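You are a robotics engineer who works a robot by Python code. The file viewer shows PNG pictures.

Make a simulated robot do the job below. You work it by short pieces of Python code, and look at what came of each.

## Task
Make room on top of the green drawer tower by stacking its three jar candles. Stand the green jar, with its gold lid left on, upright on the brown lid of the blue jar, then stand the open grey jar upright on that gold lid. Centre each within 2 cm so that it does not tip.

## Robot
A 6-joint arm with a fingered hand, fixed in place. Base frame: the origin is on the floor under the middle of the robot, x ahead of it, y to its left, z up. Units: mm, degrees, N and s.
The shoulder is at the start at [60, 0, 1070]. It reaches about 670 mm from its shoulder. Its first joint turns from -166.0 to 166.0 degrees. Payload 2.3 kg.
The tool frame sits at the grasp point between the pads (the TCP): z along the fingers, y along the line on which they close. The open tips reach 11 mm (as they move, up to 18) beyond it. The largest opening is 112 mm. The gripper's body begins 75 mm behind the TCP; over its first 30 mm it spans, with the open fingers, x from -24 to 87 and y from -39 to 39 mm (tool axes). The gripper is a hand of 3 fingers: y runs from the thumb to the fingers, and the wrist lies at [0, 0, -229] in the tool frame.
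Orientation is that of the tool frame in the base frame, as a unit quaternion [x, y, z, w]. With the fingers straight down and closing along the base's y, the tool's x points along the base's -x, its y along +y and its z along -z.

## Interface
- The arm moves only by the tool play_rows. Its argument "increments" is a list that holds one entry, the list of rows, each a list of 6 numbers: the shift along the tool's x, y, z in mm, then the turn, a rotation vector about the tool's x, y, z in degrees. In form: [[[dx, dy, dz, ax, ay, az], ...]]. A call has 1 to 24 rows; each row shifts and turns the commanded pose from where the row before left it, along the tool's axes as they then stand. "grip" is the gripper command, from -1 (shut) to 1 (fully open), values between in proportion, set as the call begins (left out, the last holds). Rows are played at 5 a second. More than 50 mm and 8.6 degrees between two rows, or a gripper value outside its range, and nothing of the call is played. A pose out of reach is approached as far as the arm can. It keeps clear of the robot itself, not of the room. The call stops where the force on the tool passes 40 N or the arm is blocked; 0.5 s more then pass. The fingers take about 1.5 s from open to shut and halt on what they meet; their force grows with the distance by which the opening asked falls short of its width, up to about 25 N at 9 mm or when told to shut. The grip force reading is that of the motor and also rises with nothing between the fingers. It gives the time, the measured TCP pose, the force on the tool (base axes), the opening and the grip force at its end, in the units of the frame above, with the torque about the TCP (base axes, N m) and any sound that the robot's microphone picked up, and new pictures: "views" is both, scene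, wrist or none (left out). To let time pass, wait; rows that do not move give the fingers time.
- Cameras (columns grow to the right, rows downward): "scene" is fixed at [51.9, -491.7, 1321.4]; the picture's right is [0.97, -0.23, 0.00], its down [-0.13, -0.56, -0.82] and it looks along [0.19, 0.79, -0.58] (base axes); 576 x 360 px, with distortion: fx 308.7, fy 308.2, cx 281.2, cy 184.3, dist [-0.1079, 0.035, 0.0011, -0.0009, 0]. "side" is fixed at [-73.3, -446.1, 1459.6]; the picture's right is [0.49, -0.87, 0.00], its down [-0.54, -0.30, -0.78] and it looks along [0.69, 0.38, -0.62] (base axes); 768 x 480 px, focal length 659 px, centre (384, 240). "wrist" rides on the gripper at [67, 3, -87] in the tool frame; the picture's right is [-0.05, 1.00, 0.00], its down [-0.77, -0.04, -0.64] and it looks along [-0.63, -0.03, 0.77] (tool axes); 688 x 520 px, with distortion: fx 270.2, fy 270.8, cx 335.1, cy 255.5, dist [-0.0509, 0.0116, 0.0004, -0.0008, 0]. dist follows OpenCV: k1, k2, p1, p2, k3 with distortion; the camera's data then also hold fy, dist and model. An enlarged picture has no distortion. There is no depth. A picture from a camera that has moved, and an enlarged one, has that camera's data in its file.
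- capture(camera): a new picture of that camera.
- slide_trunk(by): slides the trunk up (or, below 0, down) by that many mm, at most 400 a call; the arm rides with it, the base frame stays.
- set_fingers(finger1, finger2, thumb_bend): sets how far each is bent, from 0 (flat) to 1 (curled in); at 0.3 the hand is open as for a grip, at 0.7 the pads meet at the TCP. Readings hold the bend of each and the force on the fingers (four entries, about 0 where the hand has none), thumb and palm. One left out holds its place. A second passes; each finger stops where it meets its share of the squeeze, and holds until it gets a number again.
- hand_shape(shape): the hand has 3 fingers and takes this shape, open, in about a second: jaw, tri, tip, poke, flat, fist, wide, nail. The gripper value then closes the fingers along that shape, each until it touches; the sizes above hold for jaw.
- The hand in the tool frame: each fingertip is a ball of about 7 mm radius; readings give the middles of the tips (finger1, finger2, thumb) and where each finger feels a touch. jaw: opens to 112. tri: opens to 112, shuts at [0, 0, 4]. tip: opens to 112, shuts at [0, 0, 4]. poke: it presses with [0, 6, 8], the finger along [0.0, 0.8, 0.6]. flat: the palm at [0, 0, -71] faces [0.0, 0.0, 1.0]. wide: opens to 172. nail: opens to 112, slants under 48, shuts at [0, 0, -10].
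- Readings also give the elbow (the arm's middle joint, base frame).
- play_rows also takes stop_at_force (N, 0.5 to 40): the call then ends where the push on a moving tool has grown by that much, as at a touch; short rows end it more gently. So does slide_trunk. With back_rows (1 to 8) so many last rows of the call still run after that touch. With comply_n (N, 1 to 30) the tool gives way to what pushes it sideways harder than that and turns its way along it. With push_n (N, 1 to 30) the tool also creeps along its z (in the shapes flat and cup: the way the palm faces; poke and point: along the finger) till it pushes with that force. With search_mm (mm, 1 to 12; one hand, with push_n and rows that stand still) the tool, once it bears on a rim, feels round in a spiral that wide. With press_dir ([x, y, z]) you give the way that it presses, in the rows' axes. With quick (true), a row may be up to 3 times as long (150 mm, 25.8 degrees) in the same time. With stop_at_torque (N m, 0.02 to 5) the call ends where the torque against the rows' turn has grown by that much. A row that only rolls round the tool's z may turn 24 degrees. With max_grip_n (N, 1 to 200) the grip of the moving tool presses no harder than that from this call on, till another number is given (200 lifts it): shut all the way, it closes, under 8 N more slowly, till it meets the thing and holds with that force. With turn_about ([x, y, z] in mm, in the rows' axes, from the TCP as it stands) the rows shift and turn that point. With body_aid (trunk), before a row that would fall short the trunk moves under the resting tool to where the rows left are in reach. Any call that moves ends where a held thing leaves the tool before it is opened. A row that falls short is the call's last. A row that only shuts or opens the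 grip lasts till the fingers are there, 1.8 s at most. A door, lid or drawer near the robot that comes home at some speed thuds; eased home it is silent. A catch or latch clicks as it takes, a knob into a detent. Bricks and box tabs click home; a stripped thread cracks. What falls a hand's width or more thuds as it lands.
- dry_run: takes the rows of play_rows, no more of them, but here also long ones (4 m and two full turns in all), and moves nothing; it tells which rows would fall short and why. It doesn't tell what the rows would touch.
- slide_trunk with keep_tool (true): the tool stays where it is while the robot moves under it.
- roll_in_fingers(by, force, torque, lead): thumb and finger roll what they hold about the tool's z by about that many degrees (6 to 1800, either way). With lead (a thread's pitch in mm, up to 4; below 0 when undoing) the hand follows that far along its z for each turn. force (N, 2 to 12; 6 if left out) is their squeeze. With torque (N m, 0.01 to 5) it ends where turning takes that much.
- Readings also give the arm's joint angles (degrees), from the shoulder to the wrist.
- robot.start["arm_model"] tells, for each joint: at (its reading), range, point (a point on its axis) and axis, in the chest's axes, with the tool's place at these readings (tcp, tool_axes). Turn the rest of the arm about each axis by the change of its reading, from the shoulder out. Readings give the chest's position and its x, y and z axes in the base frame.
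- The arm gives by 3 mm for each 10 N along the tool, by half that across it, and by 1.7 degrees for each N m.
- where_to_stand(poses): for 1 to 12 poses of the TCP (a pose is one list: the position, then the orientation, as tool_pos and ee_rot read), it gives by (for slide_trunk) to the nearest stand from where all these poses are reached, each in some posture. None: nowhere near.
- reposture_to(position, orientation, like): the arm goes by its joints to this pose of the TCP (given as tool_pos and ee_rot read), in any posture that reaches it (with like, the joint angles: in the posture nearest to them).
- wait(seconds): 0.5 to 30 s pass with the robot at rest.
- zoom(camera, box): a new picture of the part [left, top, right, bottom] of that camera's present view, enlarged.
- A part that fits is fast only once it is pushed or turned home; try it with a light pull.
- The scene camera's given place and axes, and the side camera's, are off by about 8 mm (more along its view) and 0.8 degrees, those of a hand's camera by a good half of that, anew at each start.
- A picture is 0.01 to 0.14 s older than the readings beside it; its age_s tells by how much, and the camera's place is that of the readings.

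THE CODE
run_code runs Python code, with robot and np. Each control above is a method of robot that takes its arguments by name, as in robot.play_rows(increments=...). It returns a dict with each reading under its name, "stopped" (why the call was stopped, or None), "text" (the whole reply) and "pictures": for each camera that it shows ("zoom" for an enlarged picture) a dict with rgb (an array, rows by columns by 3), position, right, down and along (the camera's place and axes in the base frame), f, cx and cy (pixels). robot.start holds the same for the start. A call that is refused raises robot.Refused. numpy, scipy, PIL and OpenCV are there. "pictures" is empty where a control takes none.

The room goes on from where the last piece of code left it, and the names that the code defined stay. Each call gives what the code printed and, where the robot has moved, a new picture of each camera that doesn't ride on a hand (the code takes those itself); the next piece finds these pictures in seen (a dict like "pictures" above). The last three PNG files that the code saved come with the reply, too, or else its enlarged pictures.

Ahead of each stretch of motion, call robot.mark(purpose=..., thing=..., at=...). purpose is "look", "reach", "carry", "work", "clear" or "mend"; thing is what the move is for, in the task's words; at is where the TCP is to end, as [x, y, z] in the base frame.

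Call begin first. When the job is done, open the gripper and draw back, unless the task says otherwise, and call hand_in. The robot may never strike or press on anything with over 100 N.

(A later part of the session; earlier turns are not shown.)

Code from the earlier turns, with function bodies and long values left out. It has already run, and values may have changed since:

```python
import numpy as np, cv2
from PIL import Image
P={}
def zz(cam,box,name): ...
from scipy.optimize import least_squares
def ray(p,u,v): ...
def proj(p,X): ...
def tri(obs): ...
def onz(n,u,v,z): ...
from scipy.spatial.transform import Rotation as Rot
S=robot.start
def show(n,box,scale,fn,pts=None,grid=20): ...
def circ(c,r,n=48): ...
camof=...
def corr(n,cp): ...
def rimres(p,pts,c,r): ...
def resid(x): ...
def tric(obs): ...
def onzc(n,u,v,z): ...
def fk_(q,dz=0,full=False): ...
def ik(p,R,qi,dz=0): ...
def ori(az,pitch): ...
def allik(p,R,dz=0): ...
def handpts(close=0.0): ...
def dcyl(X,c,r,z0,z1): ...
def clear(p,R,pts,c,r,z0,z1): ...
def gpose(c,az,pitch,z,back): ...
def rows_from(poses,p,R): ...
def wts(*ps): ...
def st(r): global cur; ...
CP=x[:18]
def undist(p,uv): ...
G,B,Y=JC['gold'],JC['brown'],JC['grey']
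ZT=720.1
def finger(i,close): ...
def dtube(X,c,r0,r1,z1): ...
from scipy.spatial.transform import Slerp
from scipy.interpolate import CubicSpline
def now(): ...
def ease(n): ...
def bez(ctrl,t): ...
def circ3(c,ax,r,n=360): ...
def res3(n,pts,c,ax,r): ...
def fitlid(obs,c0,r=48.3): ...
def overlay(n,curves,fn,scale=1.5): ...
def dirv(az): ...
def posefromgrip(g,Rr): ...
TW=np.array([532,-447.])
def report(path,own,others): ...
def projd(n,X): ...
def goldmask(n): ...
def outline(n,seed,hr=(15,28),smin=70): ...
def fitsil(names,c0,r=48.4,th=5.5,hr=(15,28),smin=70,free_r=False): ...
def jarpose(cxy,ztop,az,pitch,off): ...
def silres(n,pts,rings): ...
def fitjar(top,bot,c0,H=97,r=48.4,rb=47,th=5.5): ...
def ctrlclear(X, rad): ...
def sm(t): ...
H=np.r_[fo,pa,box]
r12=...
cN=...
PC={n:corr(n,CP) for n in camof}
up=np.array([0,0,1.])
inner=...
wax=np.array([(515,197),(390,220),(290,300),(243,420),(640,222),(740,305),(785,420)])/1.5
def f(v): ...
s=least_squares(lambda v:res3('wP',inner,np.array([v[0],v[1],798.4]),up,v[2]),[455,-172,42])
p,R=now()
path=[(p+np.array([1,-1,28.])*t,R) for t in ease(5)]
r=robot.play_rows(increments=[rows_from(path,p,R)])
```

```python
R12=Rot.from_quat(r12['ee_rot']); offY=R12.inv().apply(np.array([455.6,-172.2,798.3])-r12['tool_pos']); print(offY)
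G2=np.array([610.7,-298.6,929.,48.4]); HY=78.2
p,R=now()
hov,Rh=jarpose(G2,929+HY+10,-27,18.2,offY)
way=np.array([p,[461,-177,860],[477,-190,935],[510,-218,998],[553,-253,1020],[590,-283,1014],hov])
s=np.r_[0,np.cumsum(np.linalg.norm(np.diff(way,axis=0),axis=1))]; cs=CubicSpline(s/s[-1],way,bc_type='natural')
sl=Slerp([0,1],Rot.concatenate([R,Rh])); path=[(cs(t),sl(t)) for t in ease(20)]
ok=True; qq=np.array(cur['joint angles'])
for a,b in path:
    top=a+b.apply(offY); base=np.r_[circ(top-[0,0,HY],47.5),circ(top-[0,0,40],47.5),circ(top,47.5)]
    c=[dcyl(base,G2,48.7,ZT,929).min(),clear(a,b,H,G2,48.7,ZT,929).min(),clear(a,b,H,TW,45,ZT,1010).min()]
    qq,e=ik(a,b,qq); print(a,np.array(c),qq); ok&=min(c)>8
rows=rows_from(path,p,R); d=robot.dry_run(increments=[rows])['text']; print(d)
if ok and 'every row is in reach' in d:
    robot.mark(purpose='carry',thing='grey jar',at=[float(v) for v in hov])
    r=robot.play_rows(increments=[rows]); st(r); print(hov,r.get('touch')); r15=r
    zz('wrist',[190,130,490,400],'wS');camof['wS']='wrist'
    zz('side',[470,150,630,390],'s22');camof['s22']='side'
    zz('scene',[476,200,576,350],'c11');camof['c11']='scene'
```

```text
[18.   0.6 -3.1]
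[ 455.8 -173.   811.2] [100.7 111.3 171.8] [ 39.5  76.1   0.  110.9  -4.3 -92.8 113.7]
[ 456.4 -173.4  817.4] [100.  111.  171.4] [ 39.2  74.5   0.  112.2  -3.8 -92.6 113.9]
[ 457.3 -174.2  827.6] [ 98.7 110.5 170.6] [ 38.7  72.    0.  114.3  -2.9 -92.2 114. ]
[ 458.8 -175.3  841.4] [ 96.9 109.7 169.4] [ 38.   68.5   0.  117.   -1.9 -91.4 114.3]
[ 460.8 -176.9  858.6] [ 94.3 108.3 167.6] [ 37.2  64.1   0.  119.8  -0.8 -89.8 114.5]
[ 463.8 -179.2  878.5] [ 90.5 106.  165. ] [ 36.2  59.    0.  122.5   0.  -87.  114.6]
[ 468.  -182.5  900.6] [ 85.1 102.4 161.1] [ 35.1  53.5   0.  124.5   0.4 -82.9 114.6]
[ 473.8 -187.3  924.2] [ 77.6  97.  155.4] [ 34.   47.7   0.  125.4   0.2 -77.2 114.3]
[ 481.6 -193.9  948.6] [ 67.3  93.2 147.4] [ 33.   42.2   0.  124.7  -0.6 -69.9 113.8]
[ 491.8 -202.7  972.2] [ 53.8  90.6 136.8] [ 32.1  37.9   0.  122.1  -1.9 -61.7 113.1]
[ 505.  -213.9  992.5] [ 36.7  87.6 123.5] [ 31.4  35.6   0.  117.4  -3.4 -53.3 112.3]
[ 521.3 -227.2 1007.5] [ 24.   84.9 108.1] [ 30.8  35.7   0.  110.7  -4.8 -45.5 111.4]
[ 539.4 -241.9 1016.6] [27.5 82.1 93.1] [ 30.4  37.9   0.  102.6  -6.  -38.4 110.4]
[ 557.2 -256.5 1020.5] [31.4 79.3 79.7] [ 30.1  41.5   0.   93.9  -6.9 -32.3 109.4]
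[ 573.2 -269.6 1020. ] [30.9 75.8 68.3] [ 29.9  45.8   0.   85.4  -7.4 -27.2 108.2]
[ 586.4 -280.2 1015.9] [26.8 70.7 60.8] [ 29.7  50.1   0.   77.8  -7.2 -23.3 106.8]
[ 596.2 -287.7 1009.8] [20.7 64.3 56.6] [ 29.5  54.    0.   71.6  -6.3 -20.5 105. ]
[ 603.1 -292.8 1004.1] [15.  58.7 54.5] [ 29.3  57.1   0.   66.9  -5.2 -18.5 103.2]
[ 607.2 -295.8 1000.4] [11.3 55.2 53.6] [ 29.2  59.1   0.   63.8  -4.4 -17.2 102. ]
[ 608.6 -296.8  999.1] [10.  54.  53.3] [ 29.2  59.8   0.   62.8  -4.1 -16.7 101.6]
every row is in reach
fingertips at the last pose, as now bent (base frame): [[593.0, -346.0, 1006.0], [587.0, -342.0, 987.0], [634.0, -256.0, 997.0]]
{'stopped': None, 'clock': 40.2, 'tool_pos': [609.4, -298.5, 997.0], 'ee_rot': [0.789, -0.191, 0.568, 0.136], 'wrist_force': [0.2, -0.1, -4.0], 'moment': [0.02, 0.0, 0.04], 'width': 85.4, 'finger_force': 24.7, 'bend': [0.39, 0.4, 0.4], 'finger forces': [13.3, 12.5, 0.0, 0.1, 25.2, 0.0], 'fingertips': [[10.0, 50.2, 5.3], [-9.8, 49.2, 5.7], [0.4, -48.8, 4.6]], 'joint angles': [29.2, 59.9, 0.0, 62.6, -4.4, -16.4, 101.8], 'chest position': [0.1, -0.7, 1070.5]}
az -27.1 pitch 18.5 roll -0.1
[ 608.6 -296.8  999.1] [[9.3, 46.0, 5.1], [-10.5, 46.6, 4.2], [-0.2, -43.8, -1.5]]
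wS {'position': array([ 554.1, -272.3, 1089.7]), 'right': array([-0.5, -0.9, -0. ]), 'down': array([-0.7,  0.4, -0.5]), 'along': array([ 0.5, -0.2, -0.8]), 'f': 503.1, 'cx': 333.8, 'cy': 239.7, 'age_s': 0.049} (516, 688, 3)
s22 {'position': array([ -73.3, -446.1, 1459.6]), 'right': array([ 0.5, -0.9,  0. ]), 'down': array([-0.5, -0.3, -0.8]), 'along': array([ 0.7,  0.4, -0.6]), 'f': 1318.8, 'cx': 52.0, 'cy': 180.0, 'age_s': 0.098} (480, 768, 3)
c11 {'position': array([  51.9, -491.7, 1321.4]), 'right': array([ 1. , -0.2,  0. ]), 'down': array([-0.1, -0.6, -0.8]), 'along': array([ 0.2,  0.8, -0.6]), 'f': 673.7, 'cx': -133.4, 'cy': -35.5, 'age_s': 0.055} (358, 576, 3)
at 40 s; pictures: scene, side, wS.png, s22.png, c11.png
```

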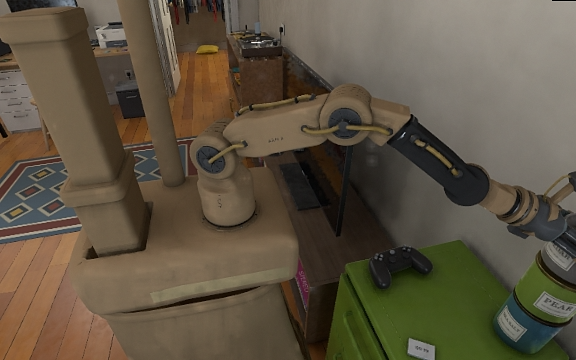

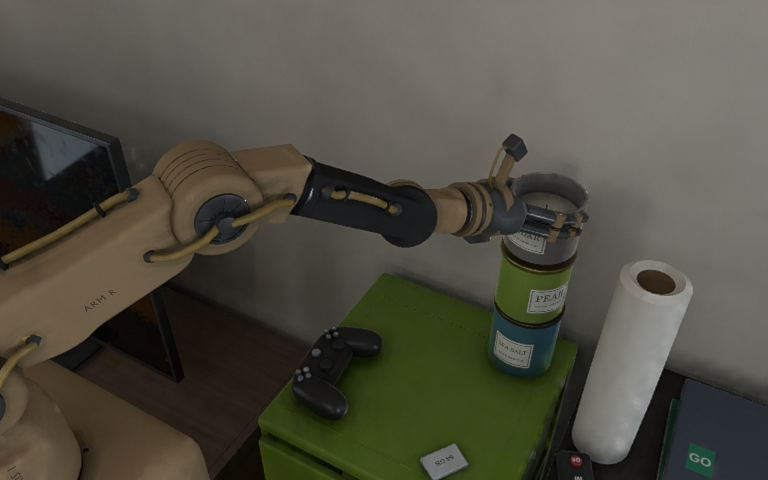

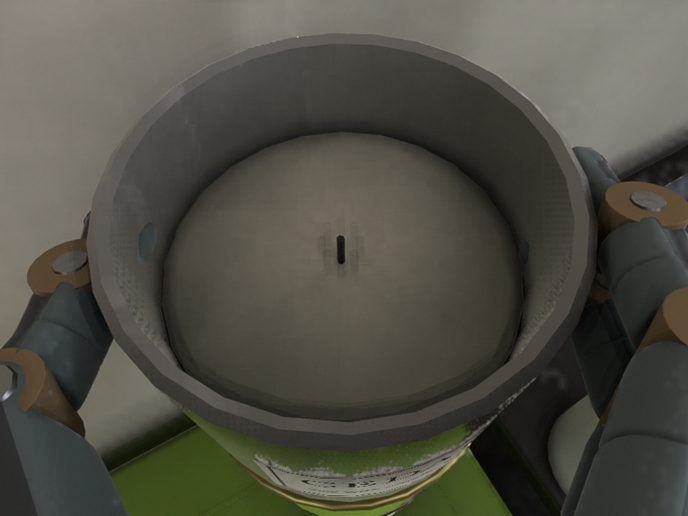

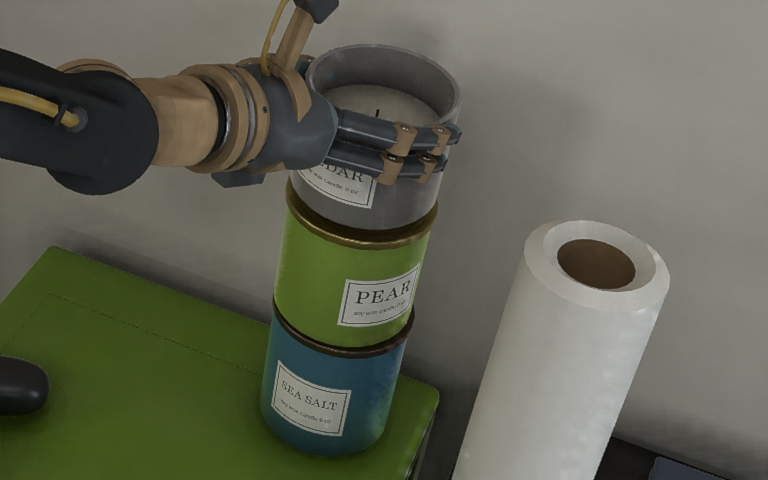

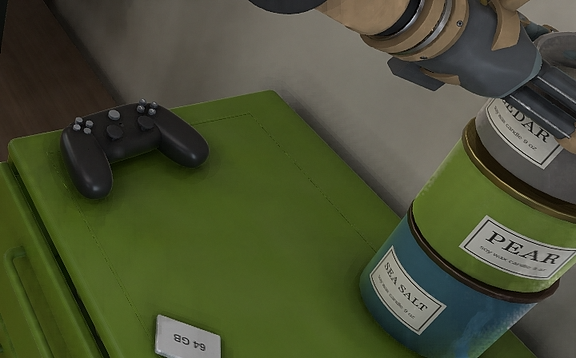

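```python
p,R=now(); Rn=ori(-27.1,18.2); sl=Slerp([0,1],Rot.concatenate([R,Rn]))
dz=np.cumsum([2.2,2.2,1.6,1,1,1,1,1]); path=[(p+np.array([-.7,1.2,0])*min(1,d/4.4)-[0,0,d],sl(min(1,d/4.4))) for d in dz]
robot.mark(purpose='carry',thing='grey jar',at=[float(v) for v in p+[-.7,1.2,-8]])
r=robot.play_rows(increments=[rows_from(path,p,R)],stop_at_force=3.5); st(r); r16=r
zz('wrist',[190,130,490,400],'wT');camof['wT']='wrist'
zz('side',[480,160,610,330],'s23');camof['s23']='side'
```

```text
{'stopped': "stopped in row 7: the force on the tool changed by as much as was asked; the commanded pose now lies on the row's line, as far along as the tool got", 'clock': 42.2, 'tool_pos': [607.5, -297.4, 990.4], 'ee_rot': [0.787, -0.19, 0.571, 0.137], 'wrist_force': [-0.2, 0.8, -2.9], 'moment': [-0.05, 0.01, 0.01], 'width': 85.4, 'finger_force': 25.5, 'bend': [0.39, 0.4, 0.41], 'finger forces': [13.5, 12.9, 0.1, 0.1, 25.2, 0.0], 'fingertips': [[10.0, 50.2, 5.3], [-9.8, 49.2, 5.7], [0.4, -48.8, 4.6]], 'joint angles': [29.2, 60.6, 0.0, 63.7, -2.3, -19.0, 101.0], 'chest position': [-0.3, -0.6, 1070.5]}
az -27.1 pitch 18.1 roll -0.1
wT {'position': array([ 551.8, -271. , 1081.3]), 'right': array([-0.5, -0.9, -0. ]), 'down': array([-0.7,  0.4, -0.5]), 'along': array([ 0.5, -0.2, -0.8]), 'f': 503.1, 'cx': 333.8, 'cy': 239.7, 'age_s': 0.035} (516, 688, 3)
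s23 {'position': array([ -73.3, -446.1, 1459.6]), 'right': array([ 0.5, -0.9,  0. ]), 'down': array([-0.5, -0.3, -0.8]), 'along': array([ 0.7,  0.4, -0.6]), 'f': 1861.8, 'cx': -70.6, 'cy': 225.9, 'age_s': 0.051} (480, 768, 3)
at 42 s; pictures: scene, side, wT.png, s23.png
```

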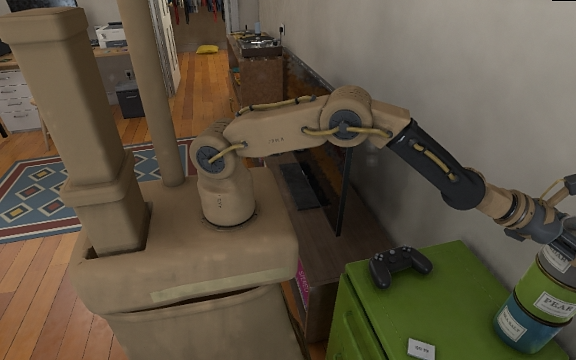

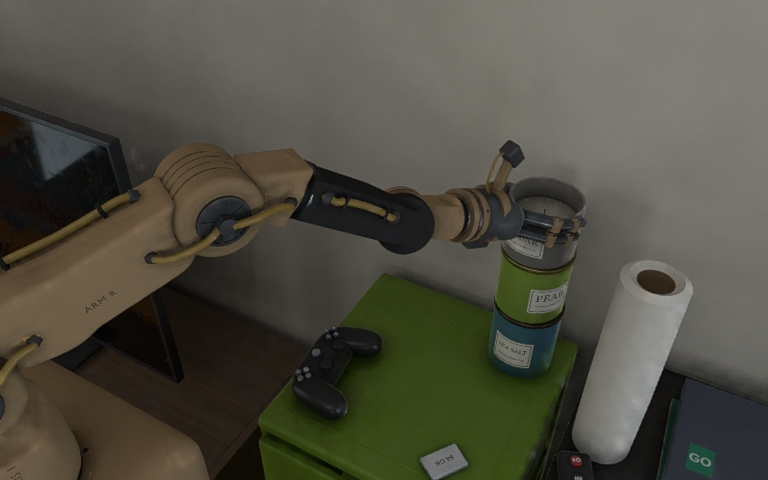

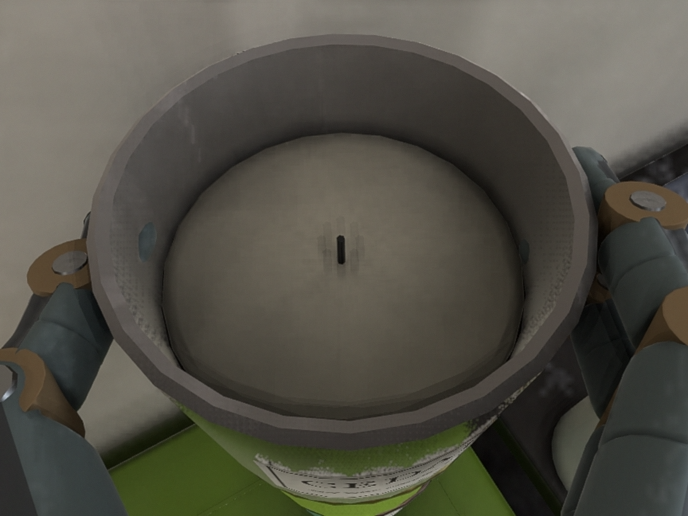

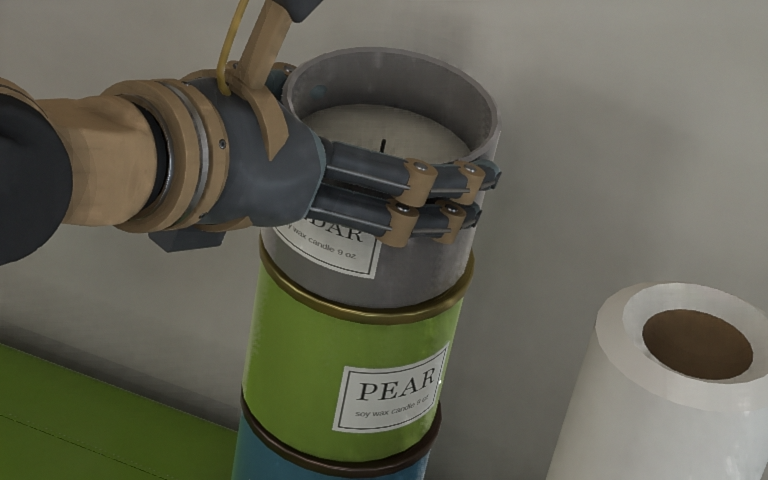

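```python
p,R=now(); end=p-dirv(-27.1)*150+[0,0,18]
robot.mark(purpose='clear',thing='grey jar',at=[float(v) for v in end])
r=robot.play_rows(increments=[[[0,0,0,0,0,0]]],grip=1); st(r)
zz('wrist',[190,130,490,400],'wU');camof['wU']='wrist'
if r['stopped'] is None and r['width']>108 and max(r['finger forces'])<.6:
    p,R=now(); path=[(p-dirv(-27.1)*150*t+np.array([0,0,18])*t**2,R) for t in ease(11)]
    r=robot.play_rows(increments=[rows_from(path,p,R)]); st(r); r17=r
    w=robot.capture(camera='wrist'); P['wV']=w['pictures']['wrist']; Image.fromarray(P['wV']['rgb']).save('wV.png');camof['wV']='wrist'
    zz('side',[470,165,610,390],'s24');camof['s24']='side'
    zz('scene',[476,200,576,360],'c12');camof['c12']='scene'
```

```text
{'stopped': None, 'clock': 43.5, 'tool_pos': [607.4, -297.1, 990.3], 'ee_rot': [0.786, -0.189, 0.572, 0.138], 'wrist_force': [-0.2, 0.0, 0.5], 'moment': [-0.05, 0.01, 0.01], 'width': 111.8, 'finger_force': 0.0, 'bend': [0.3, 0.3, 0.3], 'finger forces': [0.0, 0.1, 0.0, 0.0, 0.1, 0.1], 'fingertips': [[10.2, 62.3, 5.3], [-9.9, 63.4, 4.1], [-0.3, -62.7, 3.8]], 'joint angles': [29.1, 60.7, 0.0, 63.7, -2.1, -19.0, 100.8], 'chest position': [-1.4, -0.3, 1068.8]}
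az -27.1 pitch 17.9 roll 0.0
wU {'position': array([ 551.7, -270.6, 1081.1]), 'right': array([-0.5, -0.9, -0. ]), 'down': array([-0.7,  0.4, -0.5]), 'along': array([ 0.5, -0.2, -0.8]), 'f': 503.1, 'cx': 333.8, 'cy': 239.7, 'age_s': 0.054} (516, 688, 3)
{'stopped': None, 'clock': 46.8, 'tool_pos': [473.2, -227.7, 1008.2], 'ee_rot': [0.786, -0.189, 0.572, 0.138], 'wrist_force': [0.8, 0.0, -0.3], 'moment': [-0.03, 0.0, 0.01], 'width': 111.8, 'finger_force': 0.0, 'bend': [0.3, 0.3, 0.3], 'finger forces': [0.0, 0.0, 0.1, 0.1, 0.0, 0.0], 'fingertips': [[10.2, 62.3, 5.3], [-9.9, 63.4, 4.1], [-0.3, -62.7, 3.8]], 'joint angles': [30.5, 28.9, 0.0, 125.2, 9.7, -53.8, 106.4], 'chest position': [-1.8, -0.1, 1068.8]}
az -27.1 pitch 17.9 roll 0.0
s24 {'position': array([ -73.3, -446.1, 1459.6]), 'right': array([ 0.5, -0.9,  0. ]), 'down': array([-0.5, -0.3, -0.8]), 'along': array([ 0.7,  0.4, -0.6]), 'f': 1406.7, 'cx': 51.2, 'cy': 160.0, 'age_s': 0.058} (480, 768, 3)
c12 {'position': array([  51.9, -491.7, 1321.4]), 'right': array([ 1. , -0.2,  0. ]), 'down': array([-0.1, -0.6, -0.8]), 'along': array([ 0.2,  0.8, -0.6]), 'f': 631.3, 'cx': -88.8, 'cy': -33.3, 'age_s': 0.082} (358, 576, 3)
at 47 s; pictures: scene, side, wV.png, s24.png, c12.png
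```

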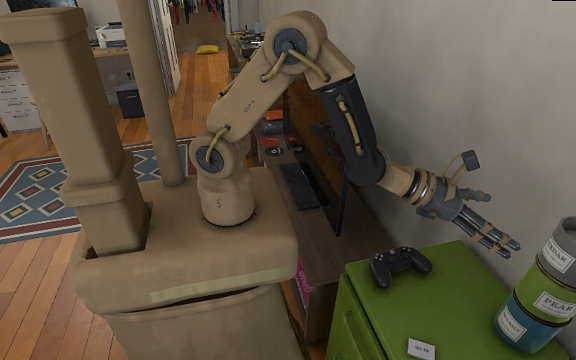

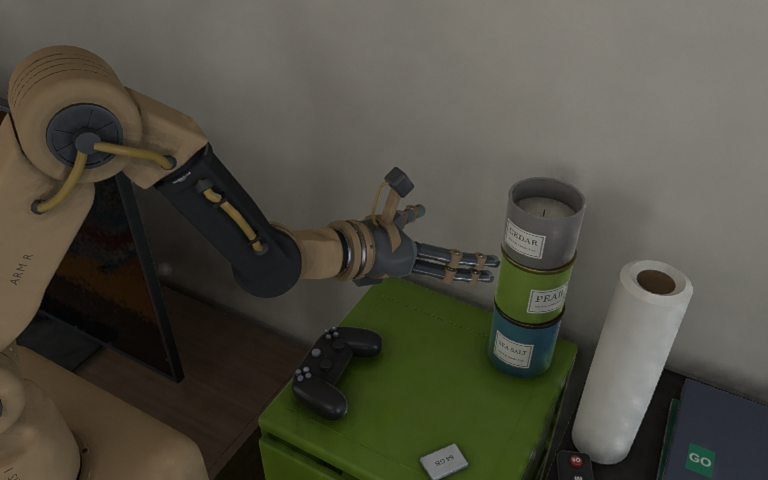

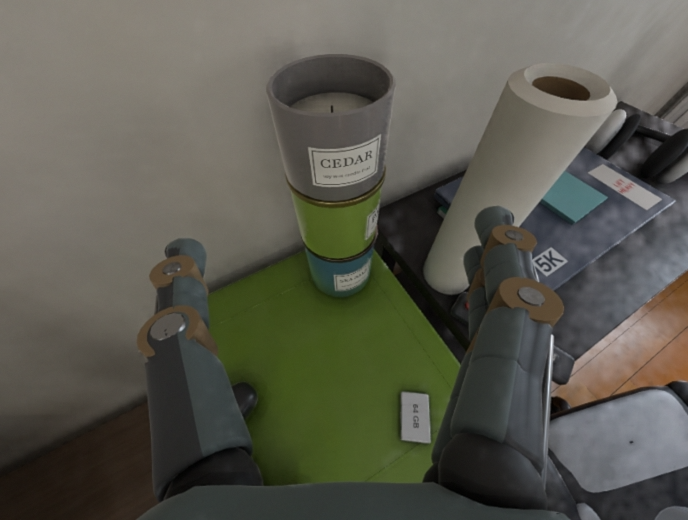

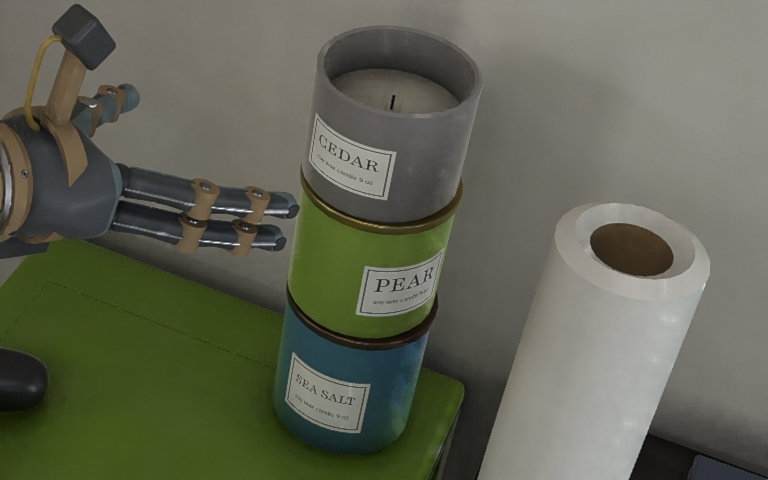

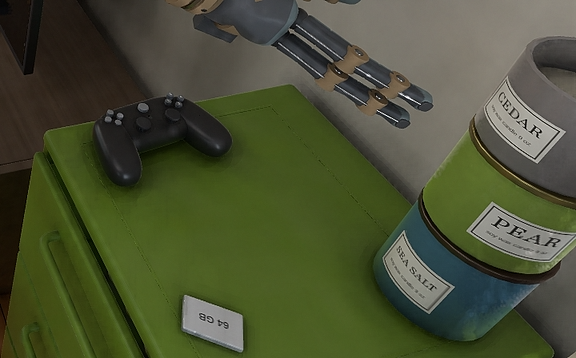

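```python
PC={n:corr(n,CP) for n in camof}
cY,aY=fitlid({'wV':[(267,88),(277,70),(300,58),(335,54),(370,60),(391,74),(394,88),(375,106),(335,115),(300,113),(277,103)],'s24':[(317,62),(330,39),(360,26),(395,25),(440,37),(472,60),(483,83),(470,108),(430,119),(385,116),(340,96)]},[610,-299,1007],46.3)
print('grey-green',np.linalg.norm((cY-cN)[:2]),'green-blue',np.linalg.norm(cN[:2]-B[:2]))
cs_=[circ3(np.array([B[0],B[1],z]),up,r_,48) for z,r_ in((723,46),(829,48.6),(926,48.4),(1007.3,46.3))]
overlay('s24',cs_,'a.png')
a=S['pictures']['side']['rgb'][250:480,240:768]; b=robot.capture(camera='side')['pictures']['side']['rgb'][250:480,240:768]
Image.fromarray(cv2.resize(np.vstack([a,b]),None,fx=2,fy=2,interpolation=cv2.INTER_CUBIC)).save('b.png')
```

```text
centre [ 608.9 -296.9 1006.4] tilt 1.7 toward az -131 rms 1.57
grey-green 1.6373382719482839 green-blue 1.9908515176946127
at 47 s; pictures: a.png, b.png
```

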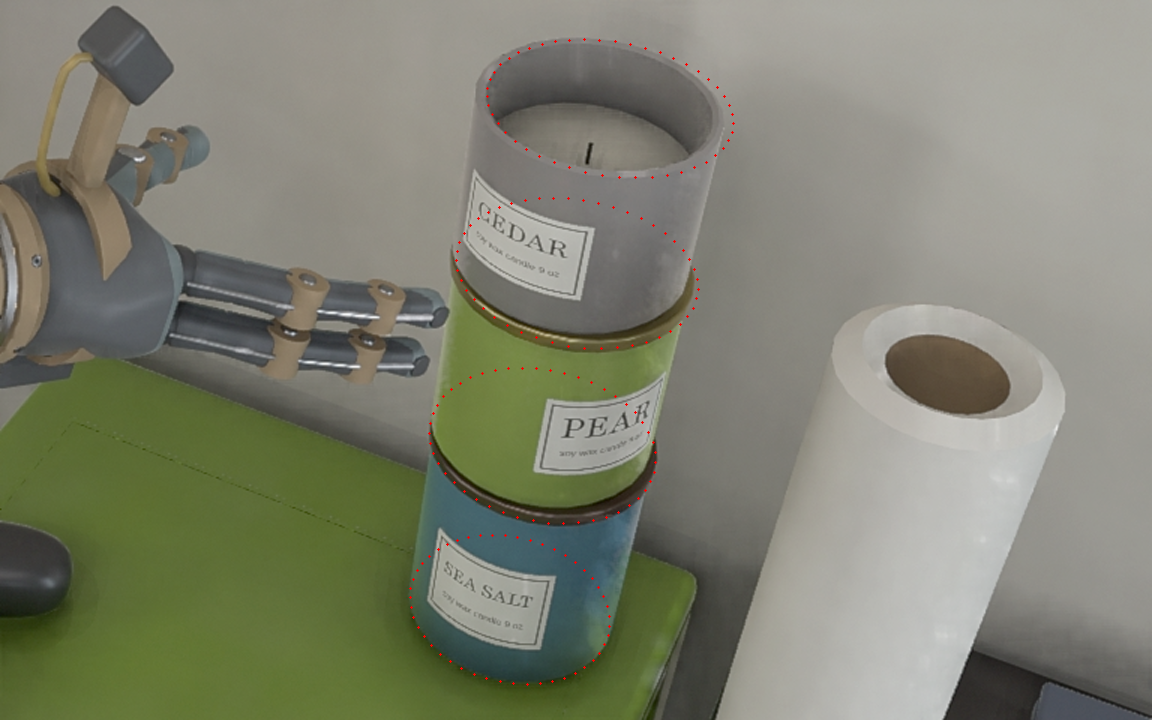

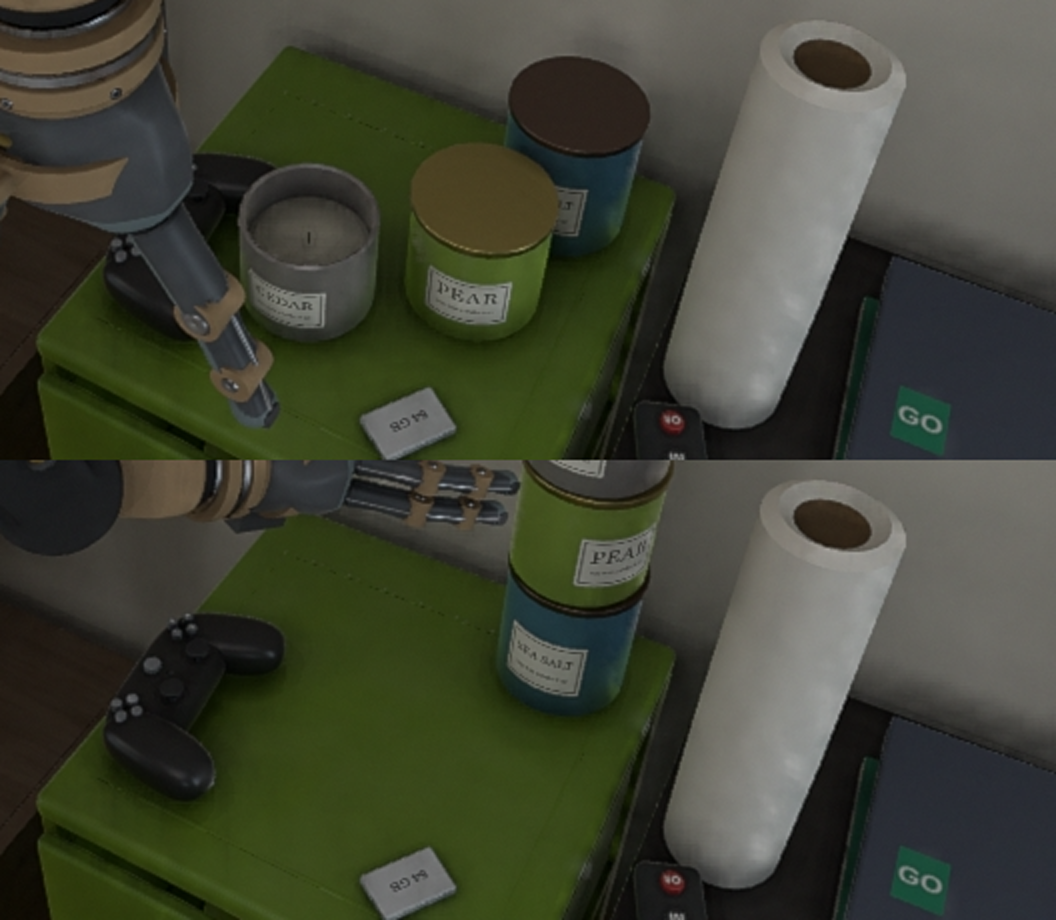

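Request:
hand_in()

```text
Handed in.
```

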